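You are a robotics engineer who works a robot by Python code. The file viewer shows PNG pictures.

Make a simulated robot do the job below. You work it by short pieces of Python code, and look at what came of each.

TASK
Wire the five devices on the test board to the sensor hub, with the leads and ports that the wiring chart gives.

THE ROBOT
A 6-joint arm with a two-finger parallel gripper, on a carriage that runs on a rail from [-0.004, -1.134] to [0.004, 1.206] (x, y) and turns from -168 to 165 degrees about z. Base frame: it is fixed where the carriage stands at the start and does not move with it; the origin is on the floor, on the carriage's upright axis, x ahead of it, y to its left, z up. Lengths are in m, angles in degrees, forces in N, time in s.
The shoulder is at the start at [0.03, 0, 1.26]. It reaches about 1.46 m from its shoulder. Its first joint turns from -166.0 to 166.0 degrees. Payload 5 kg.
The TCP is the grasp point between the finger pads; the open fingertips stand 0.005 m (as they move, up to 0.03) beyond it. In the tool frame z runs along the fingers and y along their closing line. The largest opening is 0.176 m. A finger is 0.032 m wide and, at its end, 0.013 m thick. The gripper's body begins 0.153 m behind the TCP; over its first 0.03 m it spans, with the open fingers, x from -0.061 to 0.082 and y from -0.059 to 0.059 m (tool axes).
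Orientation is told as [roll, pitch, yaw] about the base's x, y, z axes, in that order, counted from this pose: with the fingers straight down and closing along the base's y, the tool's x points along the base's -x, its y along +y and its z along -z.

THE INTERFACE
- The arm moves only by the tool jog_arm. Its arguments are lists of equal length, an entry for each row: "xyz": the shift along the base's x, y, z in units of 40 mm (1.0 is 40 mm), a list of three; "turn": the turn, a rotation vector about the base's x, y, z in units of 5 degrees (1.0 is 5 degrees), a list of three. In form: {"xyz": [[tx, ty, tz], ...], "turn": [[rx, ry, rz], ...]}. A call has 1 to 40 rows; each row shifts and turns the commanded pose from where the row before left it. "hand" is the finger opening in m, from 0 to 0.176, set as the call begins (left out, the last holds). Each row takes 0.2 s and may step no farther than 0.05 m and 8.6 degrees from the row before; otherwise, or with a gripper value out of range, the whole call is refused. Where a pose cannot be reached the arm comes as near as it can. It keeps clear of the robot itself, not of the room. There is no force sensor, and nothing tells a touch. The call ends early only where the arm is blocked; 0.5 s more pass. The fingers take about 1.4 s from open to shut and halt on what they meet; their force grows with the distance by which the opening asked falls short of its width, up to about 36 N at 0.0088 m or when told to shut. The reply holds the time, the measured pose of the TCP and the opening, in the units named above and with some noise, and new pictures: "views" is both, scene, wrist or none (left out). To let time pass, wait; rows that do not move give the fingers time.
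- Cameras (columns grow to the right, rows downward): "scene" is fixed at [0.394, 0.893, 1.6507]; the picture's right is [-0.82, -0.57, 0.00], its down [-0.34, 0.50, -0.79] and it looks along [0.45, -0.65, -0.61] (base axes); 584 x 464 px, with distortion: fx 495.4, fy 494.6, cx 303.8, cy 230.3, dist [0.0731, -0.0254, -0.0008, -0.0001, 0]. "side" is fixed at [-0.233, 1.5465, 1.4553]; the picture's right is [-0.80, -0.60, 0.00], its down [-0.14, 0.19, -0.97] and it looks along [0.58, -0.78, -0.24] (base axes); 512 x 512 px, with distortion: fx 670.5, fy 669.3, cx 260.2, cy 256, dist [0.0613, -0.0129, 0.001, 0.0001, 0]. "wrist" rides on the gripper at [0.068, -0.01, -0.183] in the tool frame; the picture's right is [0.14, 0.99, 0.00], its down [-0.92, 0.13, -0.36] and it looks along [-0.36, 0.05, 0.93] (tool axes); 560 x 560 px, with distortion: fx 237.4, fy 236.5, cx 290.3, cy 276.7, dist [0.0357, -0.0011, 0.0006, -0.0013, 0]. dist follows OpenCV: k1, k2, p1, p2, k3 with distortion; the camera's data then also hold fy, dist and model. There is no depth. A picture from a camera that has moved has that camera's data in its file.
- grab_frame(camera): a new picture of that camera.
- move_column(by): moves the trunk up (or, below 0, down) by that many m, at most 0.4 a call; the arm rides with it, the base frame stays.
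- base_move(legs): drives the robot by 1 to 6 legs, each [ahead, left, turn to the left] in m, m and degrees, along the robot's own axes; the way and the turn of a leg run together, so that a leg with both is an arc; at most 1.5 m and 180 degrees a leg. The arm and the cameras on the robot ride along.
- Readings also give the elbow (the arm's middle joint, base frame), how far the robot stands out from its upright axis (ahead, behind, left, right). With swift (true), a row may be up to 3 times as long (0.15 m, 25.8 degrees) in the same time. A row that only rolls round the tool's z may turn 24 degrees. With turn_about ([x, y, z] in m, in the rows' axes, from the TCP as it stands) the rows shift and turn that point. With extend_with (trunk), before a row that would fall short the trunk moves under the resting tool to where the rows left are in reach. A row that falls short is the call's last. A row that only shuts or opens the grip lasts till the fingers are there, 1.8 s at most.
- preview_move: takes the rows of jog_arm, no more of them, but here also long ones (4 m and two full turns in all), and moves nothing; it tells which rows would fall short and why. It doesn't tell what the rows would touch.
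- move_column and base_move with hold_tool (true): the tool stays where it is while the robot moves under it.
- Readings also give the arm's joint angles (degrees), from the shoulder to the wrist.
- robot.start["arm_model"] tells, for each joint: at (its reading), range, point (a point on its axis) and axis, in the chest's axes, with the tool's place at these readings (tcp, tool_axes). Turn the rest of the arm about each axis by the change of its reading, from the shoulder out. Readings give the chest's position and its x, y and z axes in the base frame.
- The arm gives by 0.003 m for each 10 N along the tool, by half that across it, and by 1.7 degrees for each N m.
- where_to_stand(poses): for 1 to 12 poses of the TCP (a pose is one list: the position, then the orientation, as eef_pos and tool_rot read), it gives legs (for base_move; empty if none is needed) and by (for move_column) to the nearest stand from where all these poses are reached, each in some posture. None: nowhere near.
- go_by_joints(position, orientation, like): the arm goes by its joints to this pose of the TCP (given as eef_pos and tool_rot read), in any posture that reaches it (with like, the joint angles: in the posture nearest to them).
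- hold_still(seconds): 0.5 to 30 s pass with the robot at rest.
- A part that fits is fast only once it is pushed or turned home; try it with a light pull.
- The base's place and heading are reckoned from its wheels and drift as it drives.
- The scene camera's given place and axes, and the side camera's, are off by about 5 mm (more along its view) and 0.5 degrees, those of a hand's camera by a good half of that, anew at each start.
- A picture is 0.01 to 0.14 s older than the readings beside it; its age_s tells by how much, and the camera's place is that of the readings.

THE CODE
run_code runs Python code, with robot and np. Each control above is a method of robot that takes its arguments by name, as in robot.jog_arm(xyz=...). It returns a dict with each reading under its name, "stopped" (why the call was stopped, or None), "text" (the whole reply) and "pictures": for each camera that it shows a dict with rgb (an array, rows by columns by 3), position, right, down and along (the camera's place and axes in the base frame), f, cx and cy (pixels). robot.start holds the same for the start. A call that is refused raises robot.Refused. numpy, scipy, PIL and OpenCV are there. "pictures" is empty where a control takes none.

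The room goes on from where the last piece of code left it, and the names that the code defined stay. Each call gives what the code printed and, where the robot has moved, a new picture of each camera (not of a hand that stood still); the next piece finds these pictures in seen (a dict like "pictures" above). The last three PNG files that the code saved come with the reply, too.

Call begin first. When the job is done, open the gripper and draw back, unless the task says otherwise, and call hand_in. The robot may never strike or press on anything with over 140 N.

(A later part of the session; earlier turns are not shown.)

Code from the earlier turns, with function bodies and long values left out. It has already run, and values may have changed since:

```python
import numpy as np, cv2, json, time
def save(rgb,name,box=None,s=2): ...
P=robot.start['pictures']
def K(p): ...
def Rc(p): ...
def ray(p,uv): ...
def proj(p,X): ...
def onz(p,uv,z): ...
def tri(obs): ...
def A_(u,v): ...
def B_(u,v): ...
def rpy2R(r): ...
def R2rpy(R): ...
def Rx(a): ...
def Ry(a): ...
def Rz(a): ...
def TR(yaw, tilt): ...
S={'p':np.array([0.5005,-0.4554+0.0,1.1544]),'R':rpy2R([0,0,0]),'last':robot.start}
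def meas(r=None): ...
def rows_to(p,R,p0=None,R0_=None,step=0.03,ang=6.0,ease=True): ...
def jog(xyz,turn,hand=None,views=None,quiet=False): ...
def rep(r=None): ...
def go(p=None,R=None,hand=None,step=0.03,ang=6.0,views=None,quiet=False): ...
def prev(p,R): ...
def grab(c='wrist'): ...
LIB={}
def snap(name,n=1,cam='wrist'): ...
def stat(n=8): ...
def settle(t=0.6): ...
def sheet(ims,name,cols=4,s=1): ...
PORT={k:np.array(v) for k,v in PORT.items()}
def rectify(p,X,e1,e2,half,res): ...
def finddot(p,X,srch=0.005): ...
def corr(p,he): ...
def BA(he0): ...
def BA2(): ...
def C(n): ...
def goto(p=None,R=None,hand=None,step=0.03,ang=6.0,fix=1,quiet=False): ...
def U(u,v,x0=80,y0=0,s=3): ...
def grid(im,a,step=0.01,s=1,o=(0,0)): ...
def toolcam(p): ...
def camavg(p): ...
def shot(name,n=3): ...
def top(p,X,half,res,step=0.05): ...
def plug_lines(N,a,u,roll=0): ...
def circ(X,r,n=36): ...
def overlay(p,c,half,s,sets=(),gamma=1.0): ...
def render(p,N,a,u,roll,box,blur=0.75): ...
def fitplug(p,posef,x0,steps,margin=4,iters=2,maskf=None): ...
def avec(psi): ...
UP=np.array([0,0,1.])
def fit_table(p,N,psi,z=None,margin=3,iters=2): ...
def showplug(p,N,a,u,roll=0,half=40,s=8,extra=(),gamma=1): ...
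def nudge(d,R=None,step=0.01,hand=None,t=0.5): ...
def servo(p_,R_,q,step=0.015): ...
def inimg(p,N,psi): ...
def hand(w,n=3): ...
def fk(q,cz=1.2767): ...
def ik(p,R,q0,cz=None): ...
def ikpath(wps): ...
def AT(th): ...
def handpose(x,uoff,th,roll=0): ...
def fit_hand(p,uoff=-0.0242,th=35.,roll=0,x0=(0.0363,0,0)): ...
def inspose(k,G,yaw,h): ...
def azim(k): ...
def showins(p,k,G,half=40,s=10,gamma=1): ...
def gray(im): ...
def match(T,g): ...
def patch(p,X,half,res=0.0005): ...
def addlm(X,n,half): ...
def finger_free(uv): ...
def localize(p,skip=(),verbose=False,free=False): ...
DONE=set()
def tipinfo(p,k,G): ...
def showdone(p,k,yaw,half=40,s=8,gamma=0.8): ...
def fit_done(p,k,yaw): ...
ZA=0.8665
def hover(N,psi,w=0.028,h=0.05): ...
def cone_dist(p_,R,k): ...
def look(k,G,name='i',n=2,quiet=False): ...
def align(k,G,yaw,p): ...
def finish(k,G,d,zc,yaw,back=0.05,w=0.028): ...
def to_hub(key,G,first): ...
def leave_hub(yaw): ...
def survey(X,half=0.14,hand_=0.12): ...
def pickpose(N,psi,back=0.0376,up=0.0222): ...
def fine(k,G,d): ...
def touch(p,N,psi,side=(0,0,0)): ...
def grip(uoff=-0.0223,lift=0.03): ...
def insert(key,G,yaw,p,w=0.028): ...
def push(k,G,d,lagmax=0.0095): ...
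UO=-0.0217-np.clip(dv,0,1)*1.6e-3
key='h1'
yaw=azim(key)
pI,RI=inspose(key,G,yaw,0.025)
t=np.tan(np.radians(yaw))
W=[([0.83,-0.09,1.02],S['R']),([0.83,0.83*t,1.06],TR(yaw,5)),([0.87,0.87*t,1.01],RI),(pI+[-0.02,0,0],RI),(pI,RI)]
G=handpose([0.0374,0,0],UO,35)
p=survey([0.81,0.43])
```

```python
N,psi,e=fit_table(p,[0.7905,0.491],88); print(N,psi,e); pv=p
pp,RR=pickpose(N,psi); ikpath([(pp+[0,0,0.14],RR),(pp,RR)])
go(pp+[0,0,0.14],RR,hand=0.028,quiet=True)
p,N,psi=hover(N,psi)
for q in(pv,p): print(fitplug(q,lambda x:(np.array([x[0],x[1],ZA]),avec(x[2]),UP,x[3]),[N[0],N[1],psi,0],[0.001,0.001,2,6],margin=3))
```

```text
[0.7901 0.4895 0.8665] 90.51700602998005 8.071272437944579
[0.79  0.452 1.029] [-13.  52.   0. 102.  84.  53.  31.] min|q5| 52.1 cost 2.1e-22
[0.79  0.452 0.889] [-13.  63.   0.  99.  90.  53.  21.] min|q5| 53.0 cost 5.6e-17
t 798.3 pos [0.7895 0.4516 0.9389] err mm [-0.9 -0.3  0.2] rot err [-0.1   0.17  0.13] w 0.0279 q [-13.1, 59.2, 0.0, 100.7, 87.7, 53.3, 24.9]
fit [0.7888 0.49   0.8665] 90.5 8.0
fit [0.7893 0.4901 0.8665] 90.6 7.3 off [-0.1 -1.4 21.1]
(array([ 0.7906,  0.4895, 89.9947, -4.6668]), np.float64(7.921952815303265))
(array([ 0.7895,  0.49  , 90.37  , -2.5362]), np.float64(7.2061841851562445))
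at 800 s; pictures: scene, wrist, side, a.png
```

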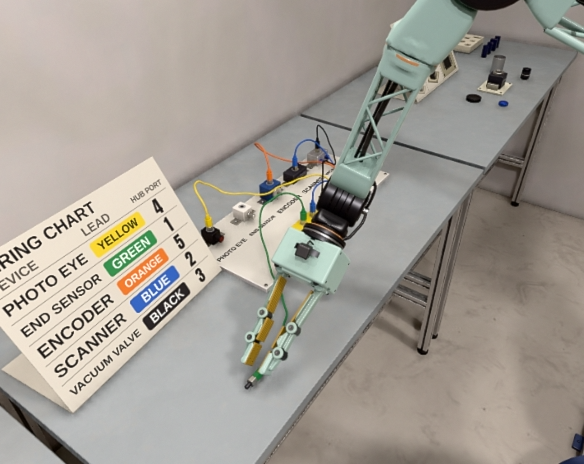

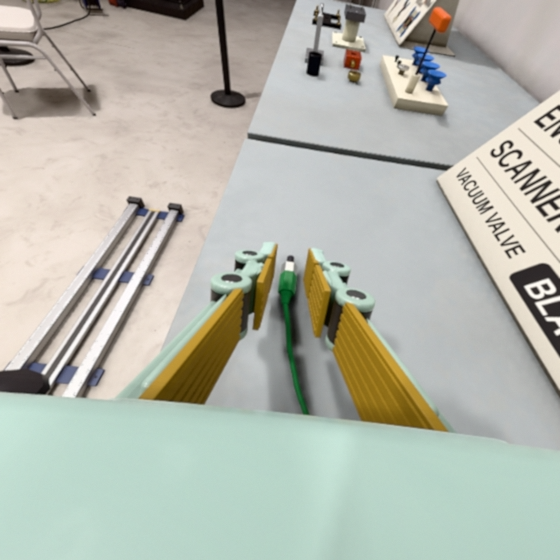

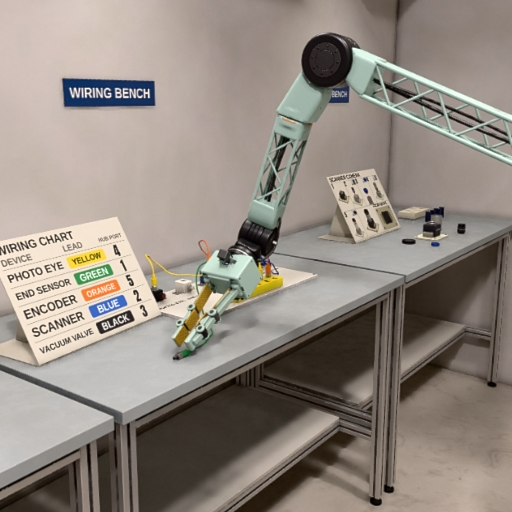

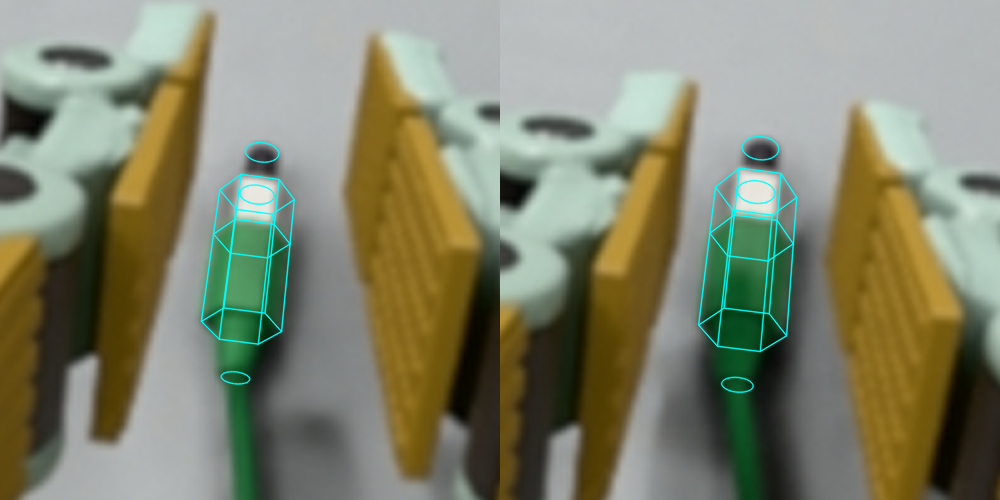

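```python
p,N,psi,dv=touch(p,N,psi); print(dv); UO=-0.0217-np.clip(dv,0,1)*1.6e-3; G=grip(UO)
```

```text
off [ 0.8 -0.2 11. ]
  off [ 0.1 -0.9  7.1]
  cmd 3.0 est [0.9 1.1 3. ] [288.78 268.16]
  cmd 1.8 est [0.8 0.7 2.2] [288.92 267.55]
  cmd 0.6 est [-0.9  0.3  0.5] [289.69 266.77]
  cmd -0.6 est [-1.1  0.9  0.4] [289.88 266.77]
  back est [-1.1  0.8  0.4] [289.93 266.76]
-0.006040770494848857
w 0.0174
w 0.0171 [ 0.0368  0.     -1.6481] 6.8 [ 0.0368  0.0001 -1.1571] 7.9
at 812 s; pictures: scene, wrist, side, b.png
```

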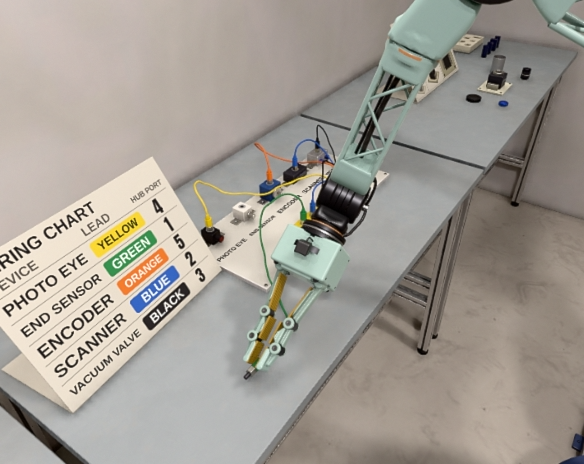

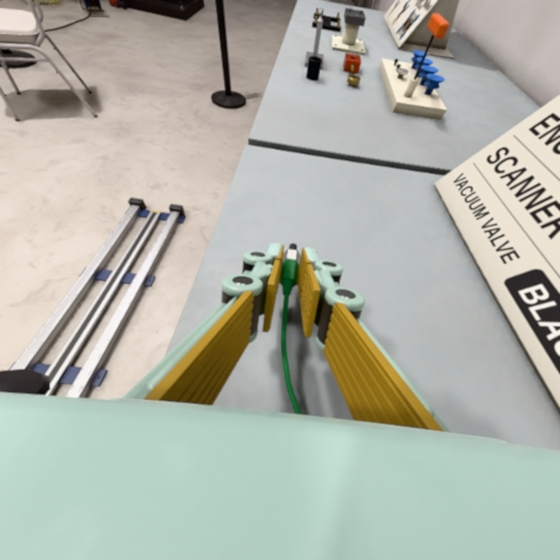

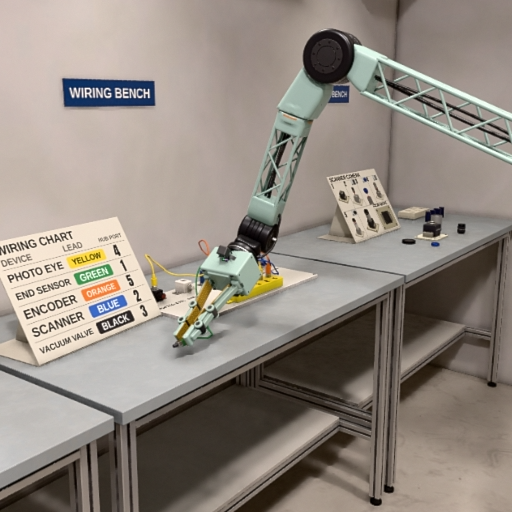

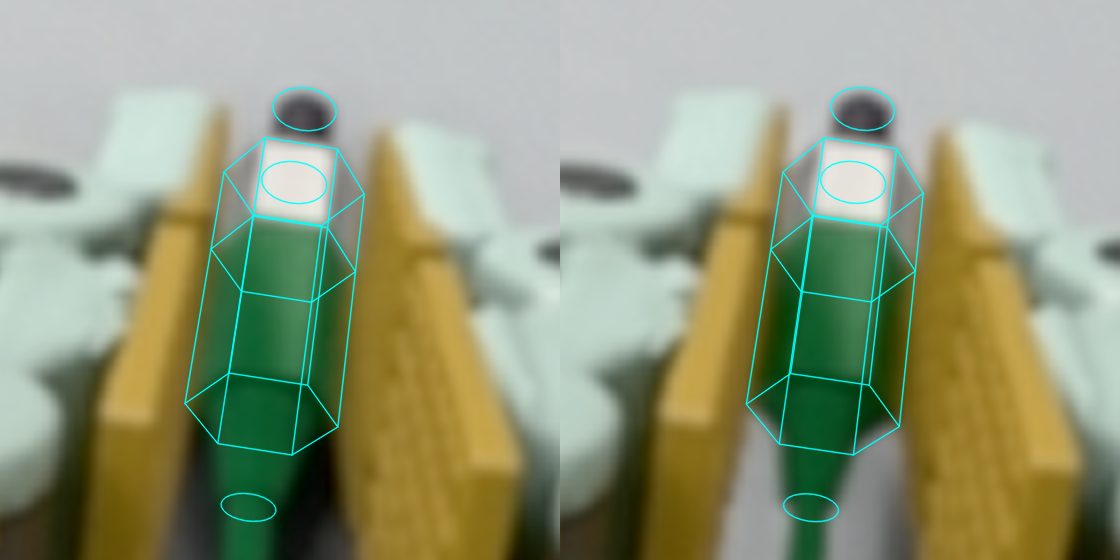

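```python
key='end'; yaw=-20; pI,RI=inspose(key,G,yaw,0.03)
W=[([0.80,0.36,1.06],TR(-85,50)),([0.92,0.22,1.20],TR(-35,0)),([1.02,0.14,1.17],RI),([1.09,0.12,1.04],RI),(pI,RI)]
ikpath(W); print([round(cone_dist(*w,'h1'),3) for w in W])
for w in W[:3]: go(*w,step=0.02,ang=5,quiet=True)
for w in W[3:]: go(*w,step=0.012,ang=5,quiet=True)
settle(1); rep(); p,d=look(key,G,n=3); print(fit_hand(p,UO,x0=(0.037,0,0))[1:]); localize(camavg(LIB['i']),skip=DONE,verbose=True); save(showins(p,key,G,60,6,0.8),'a.png',s=1)
```

```text
[0.8  0.36 1.06] [ -8.  49.   0. 100.  69.  55.  38.] min|q5| 52.9 cost 1.6e-15
[0.92 0.22 1.2 ] [-14.  43.   0.  74.   0.  63.  49.] min|q5| 55.0 cost 1.8e-24
[1.02 0.14 1.17] [-14.  41.   0.  92. -48.  26.  75.] min|q5| 25.5 cost 3.0e-19
[1.09 0.12 1.04] [-12.  53.   0.  84. -55.  22.  80.] min|q5| 21.7 cost 1.0e-15
[1.112 0.11  0.984] [-11.  57.   0.  81. -58.  20.  83.] min|q5| 20.3 cost 7.1e-19
[np.float64(0.337), np.float64(0.285), np.float64(0.254), np.float64(0.187), np.float64(0.181)]
t 828.6 pos [1.1109 0.11   0.9829] err mm [-0.7  0.  -1. ] rot err [ 0.05 -0.34  0.02] w 0.0172 q [-11.0, 57.1, 0.0, 81.2, -60.0, 19.9, 84.6]
  tip mm [ 0.1  1.5 27.9] lean [0.3 0.1] w 0.0172 (array([ 0.037 ,  0.0001, -0.8638]), np.float64(6.841071969595368))
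loc 13 rms px 0.09 [ 0.2  0.8 -0.5] [ 0.06  0.1  -0.01]
at 829 s; pictures: scene, wrist, side, a.png
```

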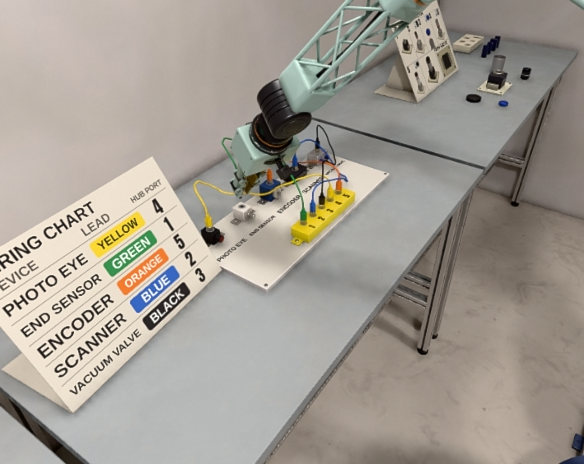

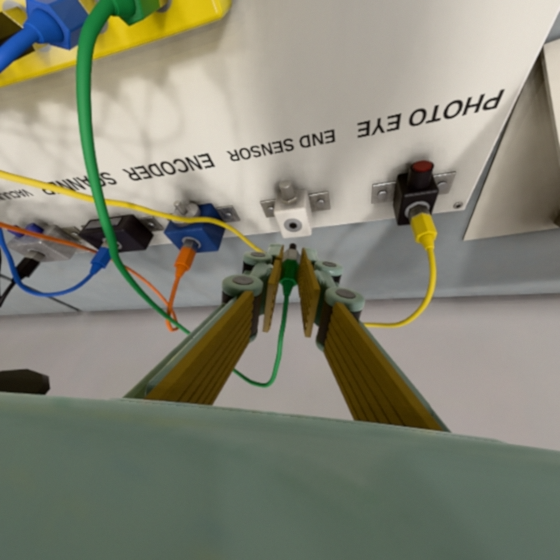

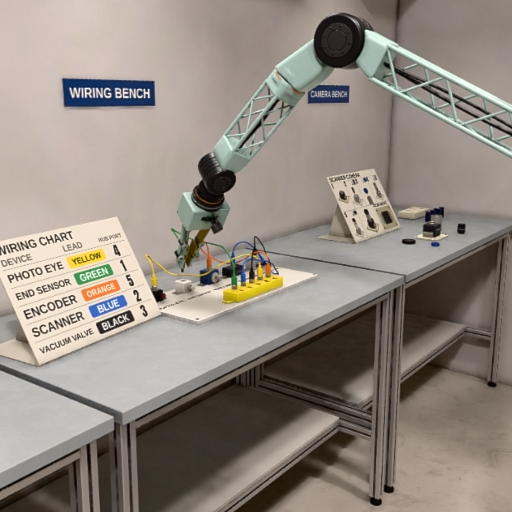

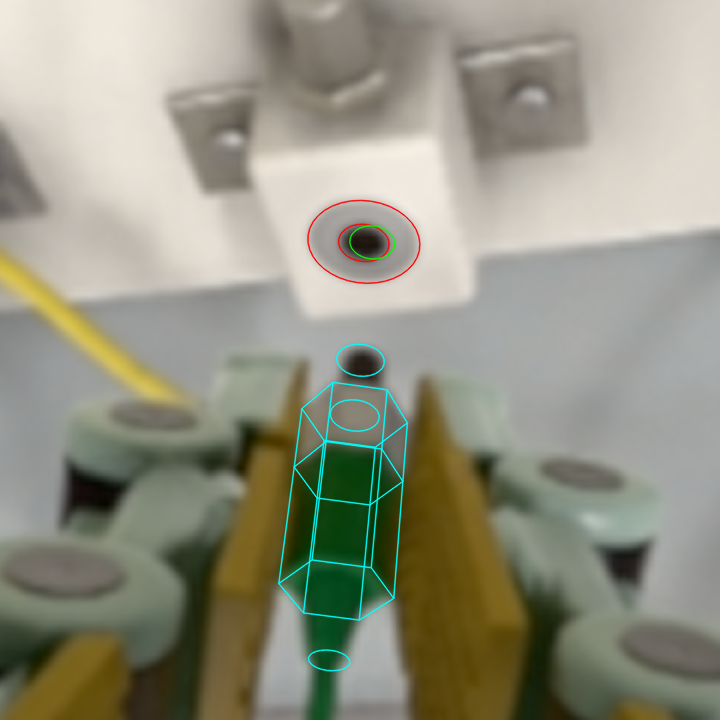

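```python
G=handpose([0.0369,0.0002,0],UO,35); p,d,zc,ok=insert(key,G,yaw,p)
```

```text
tip mm [-1.2  0.1 11.2] lean [-0.1 -0.2] w 0.0172 
  tip mm [ 0.  -0.5  3.7] lean [-0.1 -0.2] w 0.0172 
  tip mm [ 0.  -0.5  3.7] lean [-0.1 -0.2] w 0.0172 
  tip mm [-0.5  0.4  2.6] lean [-0.2 -0.2] w 0.0172 
  tip mm [-0.6  0.3  0.6] lean [-0.1 -0.2] w 0.0172 
  tip mm [-0.  -0.5  1.5] lean [-0.1 -0.2] w 0.0172 
  tip mm [-0.1  0.7 -0.3] lean [-0.2 -0.3] w 0.0172 cmd -0.5
  tip mm [-0.3  0.1 -1. ] lean [-0.3 -0.3] w 0.0172 cmd -2.5
  tip mm [-0.3  0.2 -2.4] lean [-0.2 -0.4] w 0.0172 cmd -4.5
  tip mm [-0.3  0.2 -4.4] lean [-0.2 -0.4] w 0.0172 cmd -6.5
  tip mm [-0.2  0.2 -5.5] lean [-0.3  0. ] w 0.0172 cmd -8.5
  tip mm [ 0.1  0.1 -6.1] lean [-0.1 -0.1] w 0.0172 cmd -10.5
  tip mm [ 0.5  0.1 -6.9] lean [ 0.  -0.1] w 0.0172 cmd -12.5
  tip mm [ 0.5  0.2 -9.5] lean [ 0.1 -0.2] w 0.0172 cmd -14.0
  tip mm [ 0.5  0.2 -9.8] lean [ 0.1 -0.2] w 0.0172 cmd -15.5
  tip mm [  0.5   0.2 -11. ] lean [ 0.1 -0.2] w 0.0172 cmd -17.0
  tip mm [  0.6   0.2 -11.1] lean [ 0.4 -0.2] w 0.0172 cmd -18.5
True (array([ 0.0367, -0.    ,  0.1476]), np.float64(9.910344411686546))
  tip mm [  0.6   0.3 -11.5] lean [-0.5  0. ] w 0.0172 pull
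  tip mm [  1.    0.3 -11.2] lean [ 0.1 -0.1] w 0.0172 press
loc 11 rms px 0.05 [ 0.8  1.3 -0.6] [-0.02  0.12 -0.05]
seat (array([ 0.0018, -0.0005,  8.6326]), np.float64(11.002373619644919))
at 855 s; pictures: scene, wrist, side, b.png, a.png
```

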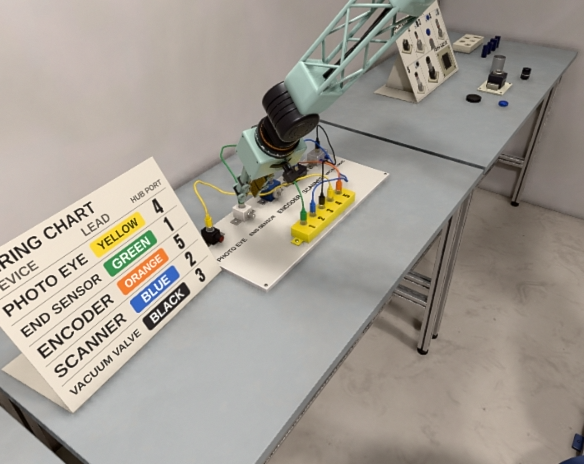

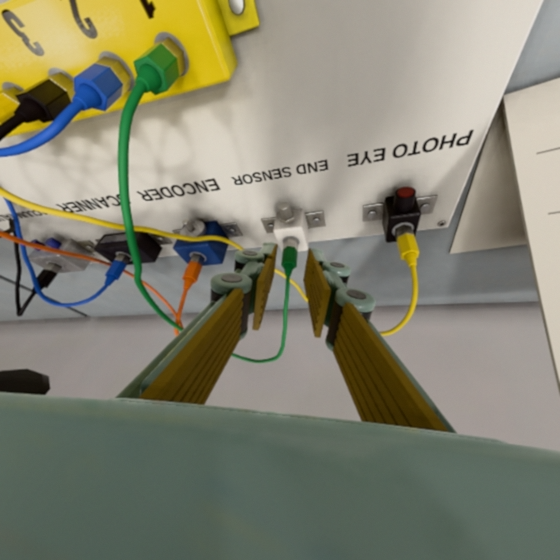

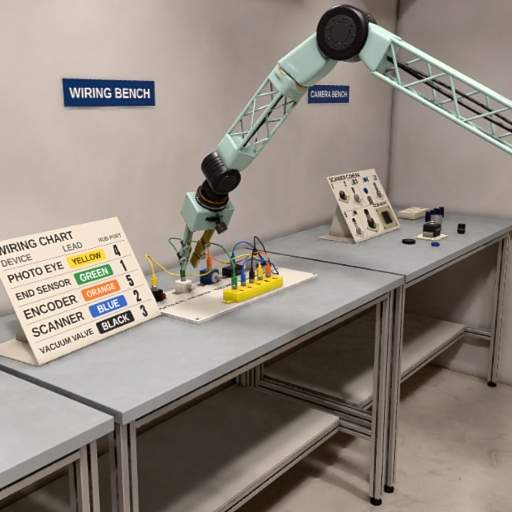

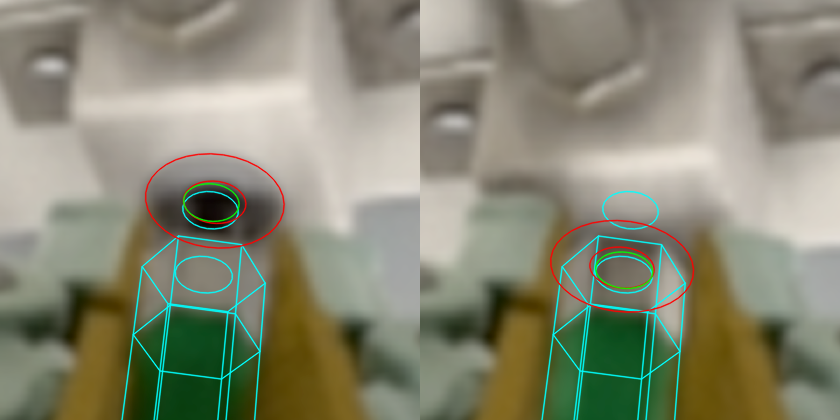

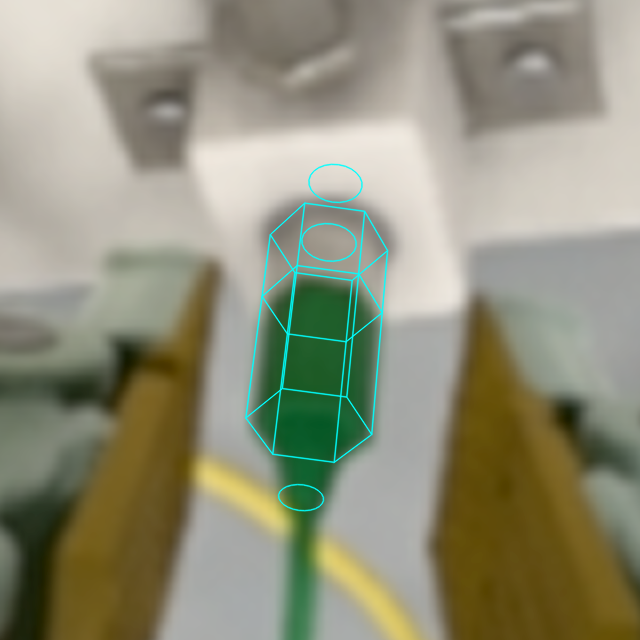

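```python
go(S['p']-0.07*S['R'][:,2]+[0,0,0.03],step=0.015,quiet=True); go(S['p']+[-0.02,0,0.07],quiet=True)
go([0.88,0.0,1.15],TR(0,0),hand=0.176,quiet=True)
W=[([0.84,0.0,1.10],TR(0,-40)),([0.84,0.0,1.02],TR(0,-75)),([0.905,0.0,0.975],TR(0,-75))]
ikpath(W)
for w in W: go(*w,step=0.02,ang=5,quiet=True)
settle(1); rep(); p=localize(shot('low0',6),skip=DONE,verbose=True)
c=proj(p,PORT['h3']+[0,0,0.02]); print(c)
im=cv2.rotate(overlay(p,c,130,5,gamma=0.8),cv2.ROTATE_180); save(im[300:1000],'a.png',s=1)
```

```text
[0.84 0.   1.1 ] [  0.  33.   0. 127.  -0. -20.   0.] min|q5| 0.8 cost 1.1e-24
[0.84 0.   1.02] [  0.  58.   0. 138.  -0. -91.  -0.] min|q5| 24.6 cost 7.1e-26
[0.905 0.    0.975] [  0.  61.   0. 129.  -0. -85.  -0.] min|q5| 85.2 cost 8.0e-21
t 869.2 pos [ 0.9035 -0.0015  0.9761] err mm [-1.5 -1.5  1.1] rot err [-0.18 -0.1   0.12] w 0.176 q [0.1, 61.5, 0.0, 128.9, -0.1, -85.5, -0.2]
loc 5 rms px 0.04 [-0.3  1.  -0.5] [ 0.03  0.1  -0.08]
[279.2755 213.2824]
at 869 s; pictures: scene, wrist, side, a.png
```

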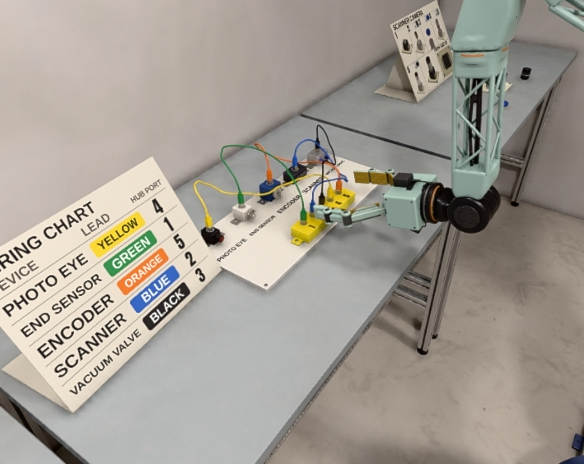

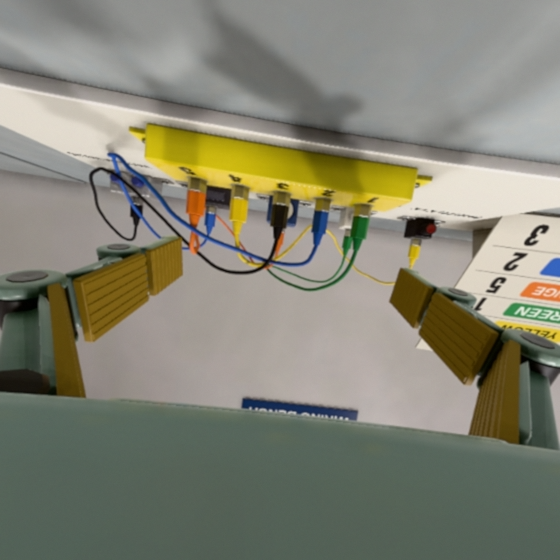

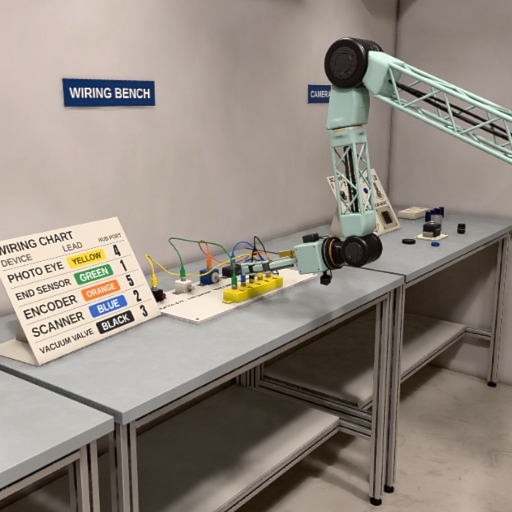

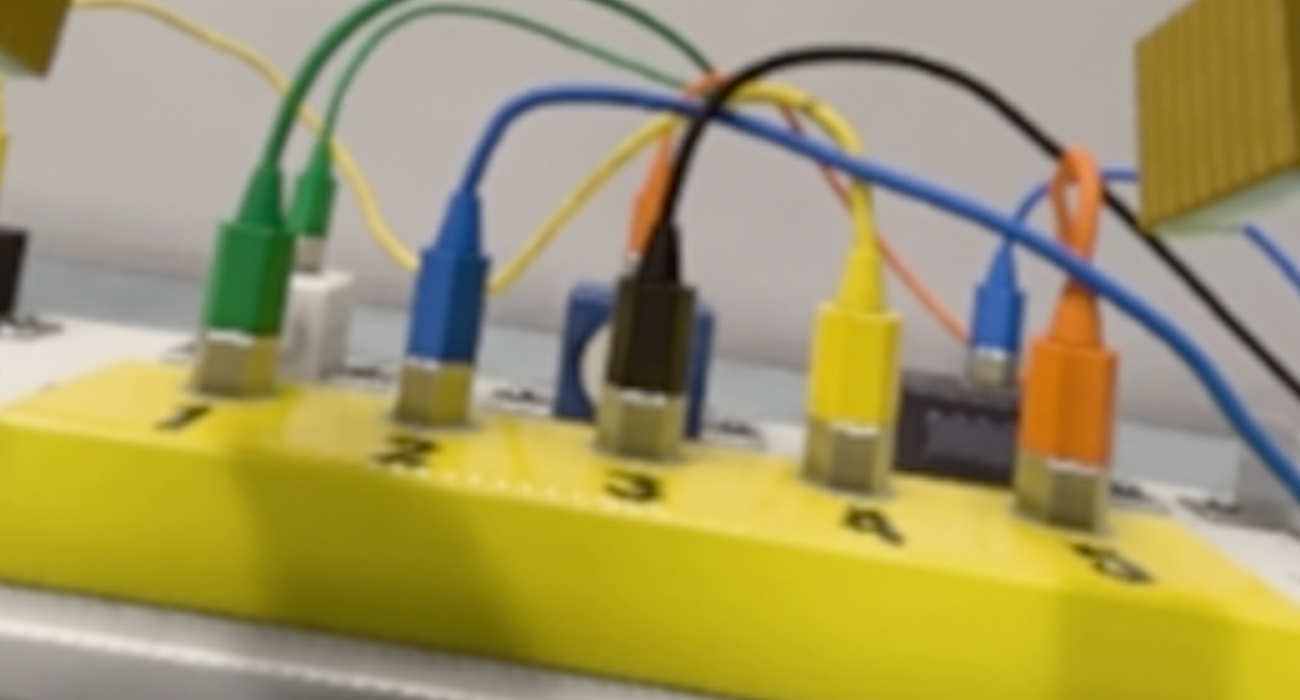

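```python
V=[p]
for y,z,tl in((0.12,1.02,-70),(-0.2,1.03,-70)):
    go([0.89,y,z],TR(0,tl),step=0.02,quiet=True); go([0.905,y,z],step=0.02,quiet=True); settle(1); V.append(localize(shot('low%d'%len(V),6),skip=DONE,verbose=True))
def strip(ks,views,name):
    ims=[]
    for k,q in zip(ks,views):
        im,a=rectify(q,PORT[k]+[-0.0075,0,0.02],[0,-1,0],[0,0,-1],0.032,0.00016); im=np.ascontiguousarray((255*(im/255.)**0.75).astype(np.uint8))
        for h in(0,0.012,0.034):
            i=int(round((0.02-h)/0.00016))+200; cv2.line(im,(100,i),(135,i),(255,0,0),1); cv2.line(im,(265,i),(300,i),(255,0,0),1)
        cv2.putText(im,k,(95,20),0,0.6,(0,0,0),2); ims.append(im[:,85:315])
    return ims
sheet(strip(['h1','h2','h3','h4','h5'],[V[0]]*5,0)+strip(['photo','end','enc','scan','vac'],[V[1],V[1],V[2],V[2],V[2]],0),'a.png',5)
```

```text
loc 5 rms px 0.07 [ 0.   0.5 -0.4] [0.02 0.04 0.02]
loc 3 rms px 0.12 [ 0.9  0.6 -0.6] [ 0.02 -0.1   0.02]
at 879 s; pictures: scene, wrist, side, a.png
```

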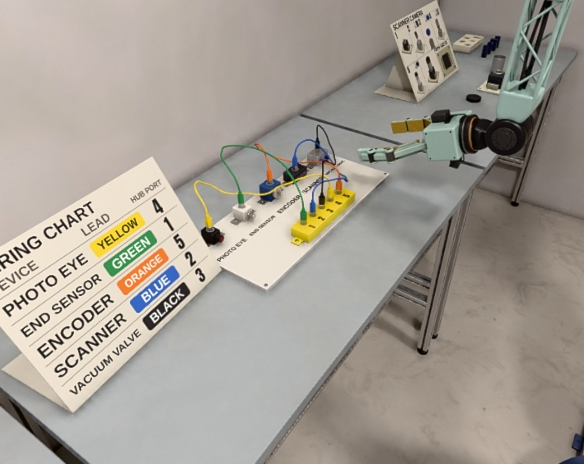

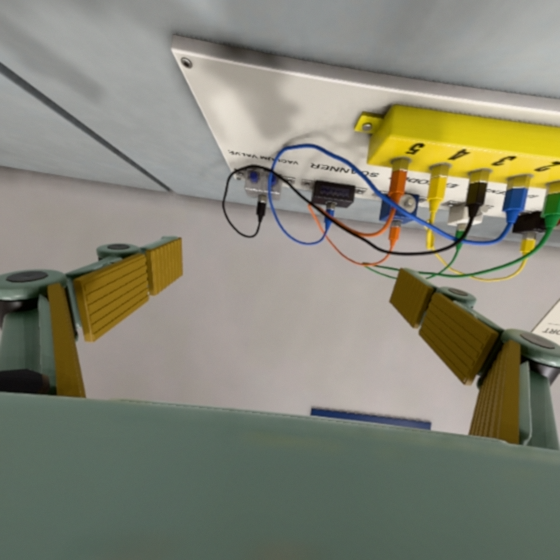

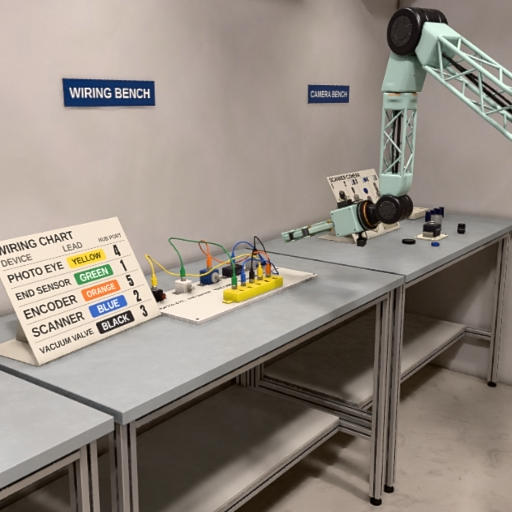

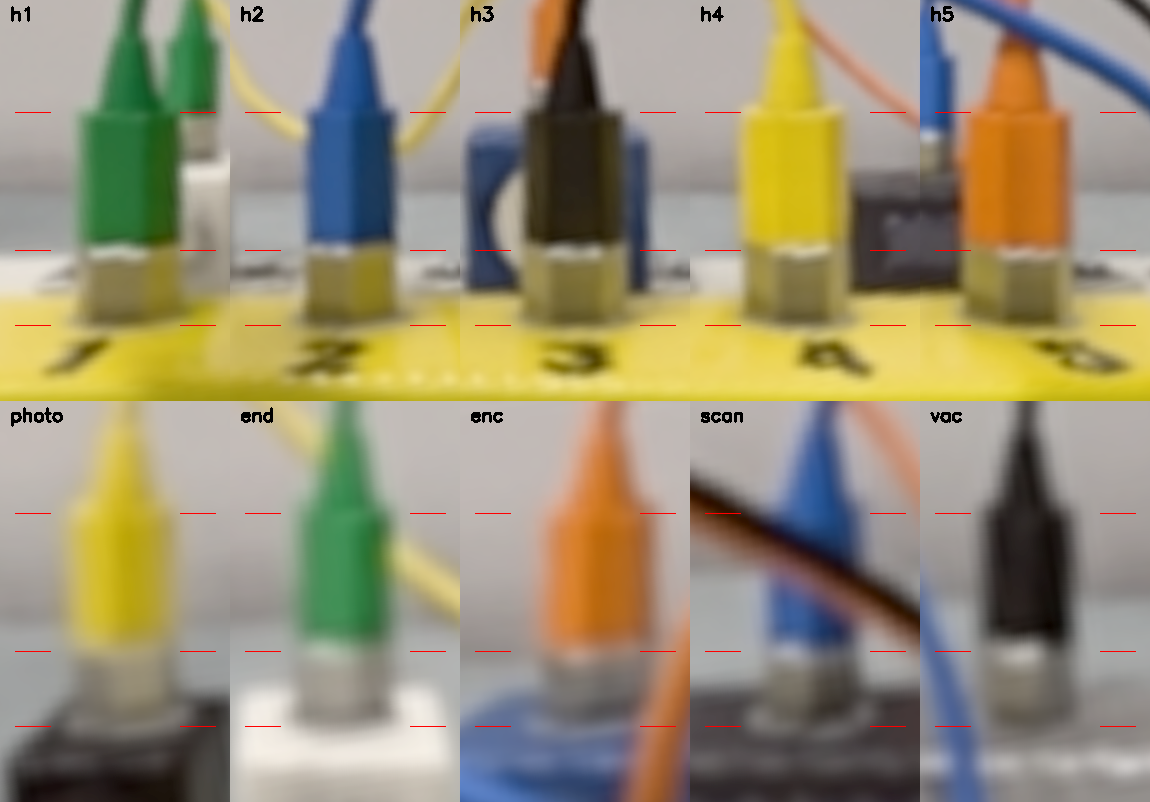

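```python
go([0.80,-0.12,1.15],TR(-8,-60),quiet=True); go([0.75,-0.11,1.22],TR(-8,0),hand=0.176,quiet=True); go([0.55,-0.30,1.22],TR(-8,0),quiet=True); settle(5); rep()
q=snap('fin',4,'scene'); save(q['rgb'],'a.png',(180,110,420,310),4.5)
dif=np.abs(q['rgb'].astype(int)-P['scene']['rgb'].astype(int)).max(2).clip(0,85).astype(np.uint8)*3; save(dif,'b.png',s=1.3)
```

```text
t 892.8 pos [ 0.5498 -0.3005  1.2217] err mm [-0.2 -0.5  1.7] rot err [ 0.18 -0.13  0.1 ] w 0.176 q [30.2, 17.9, 0.0, 118.6, 0.2, 43.3, -22.4]
at 893 s; pictures: scene, wrist, side, a.png, b.png
```

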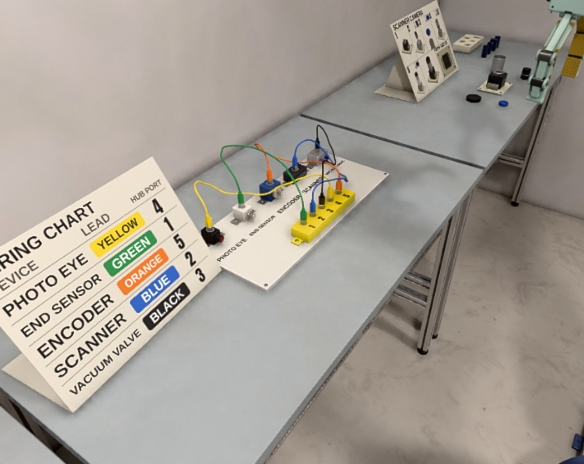

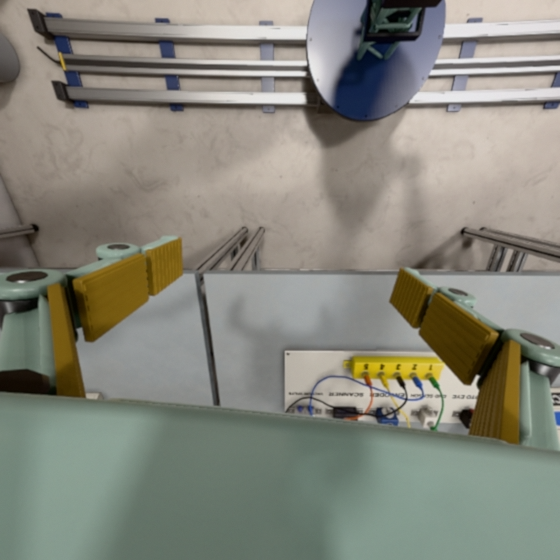

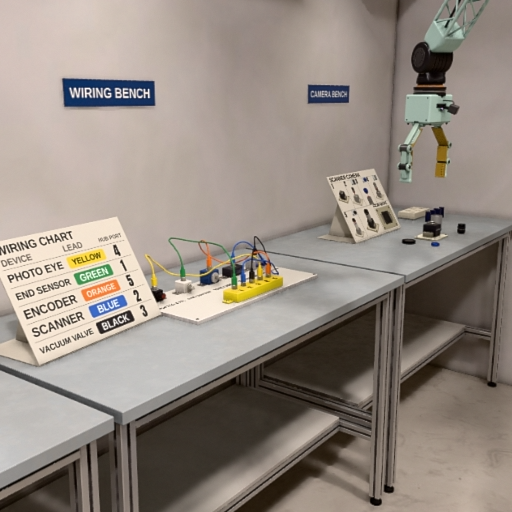

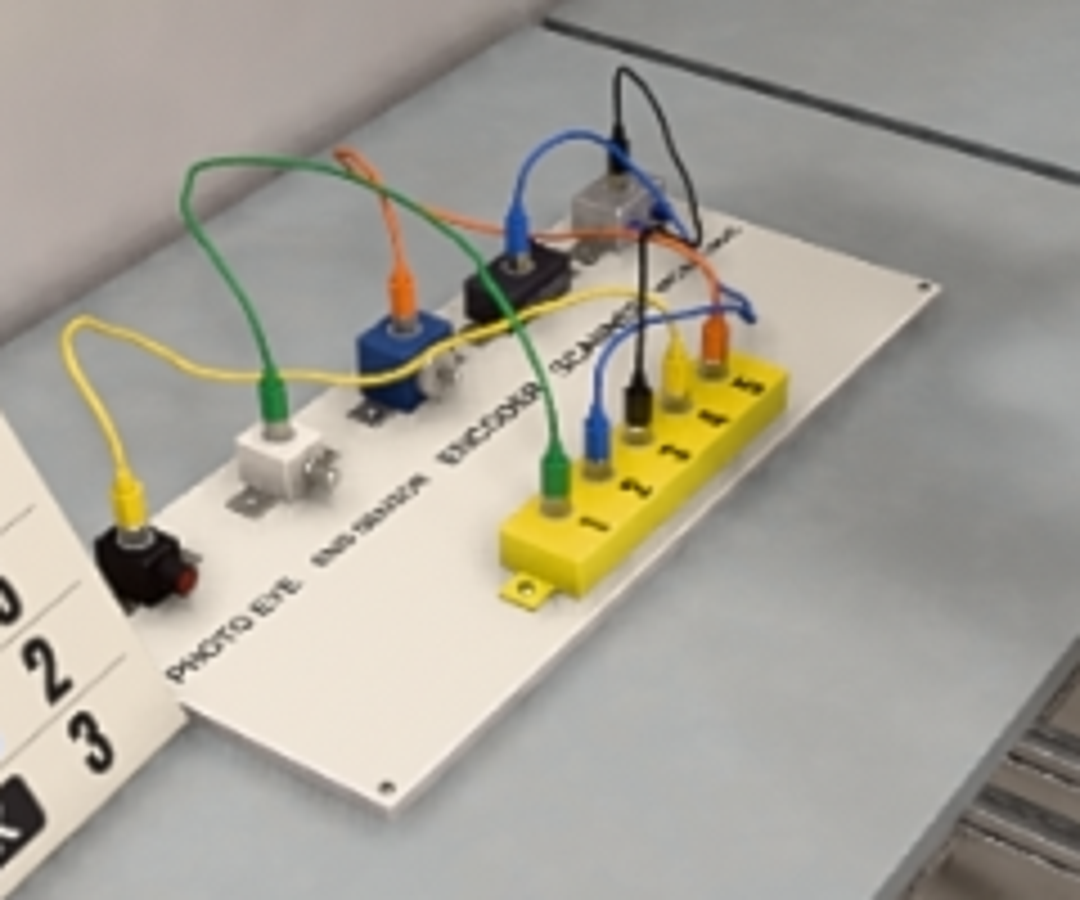

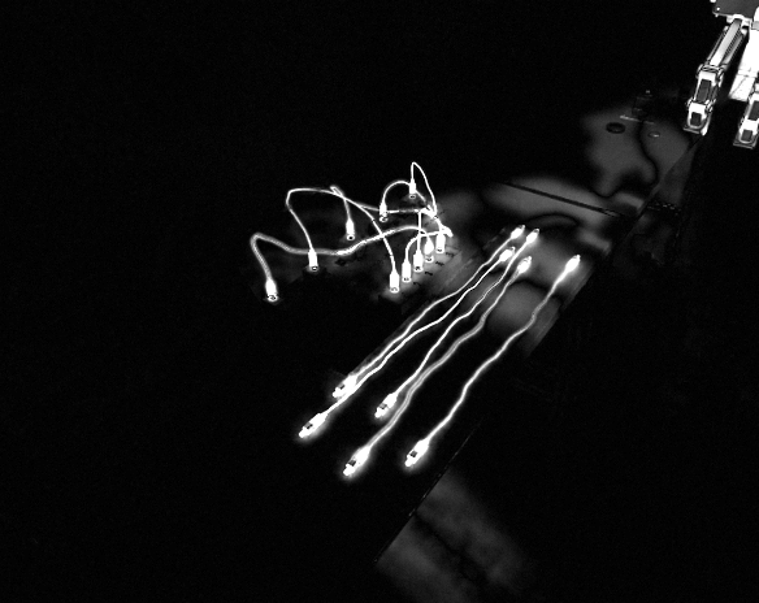

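Request:
hand_in()

```text
Handed in.
```

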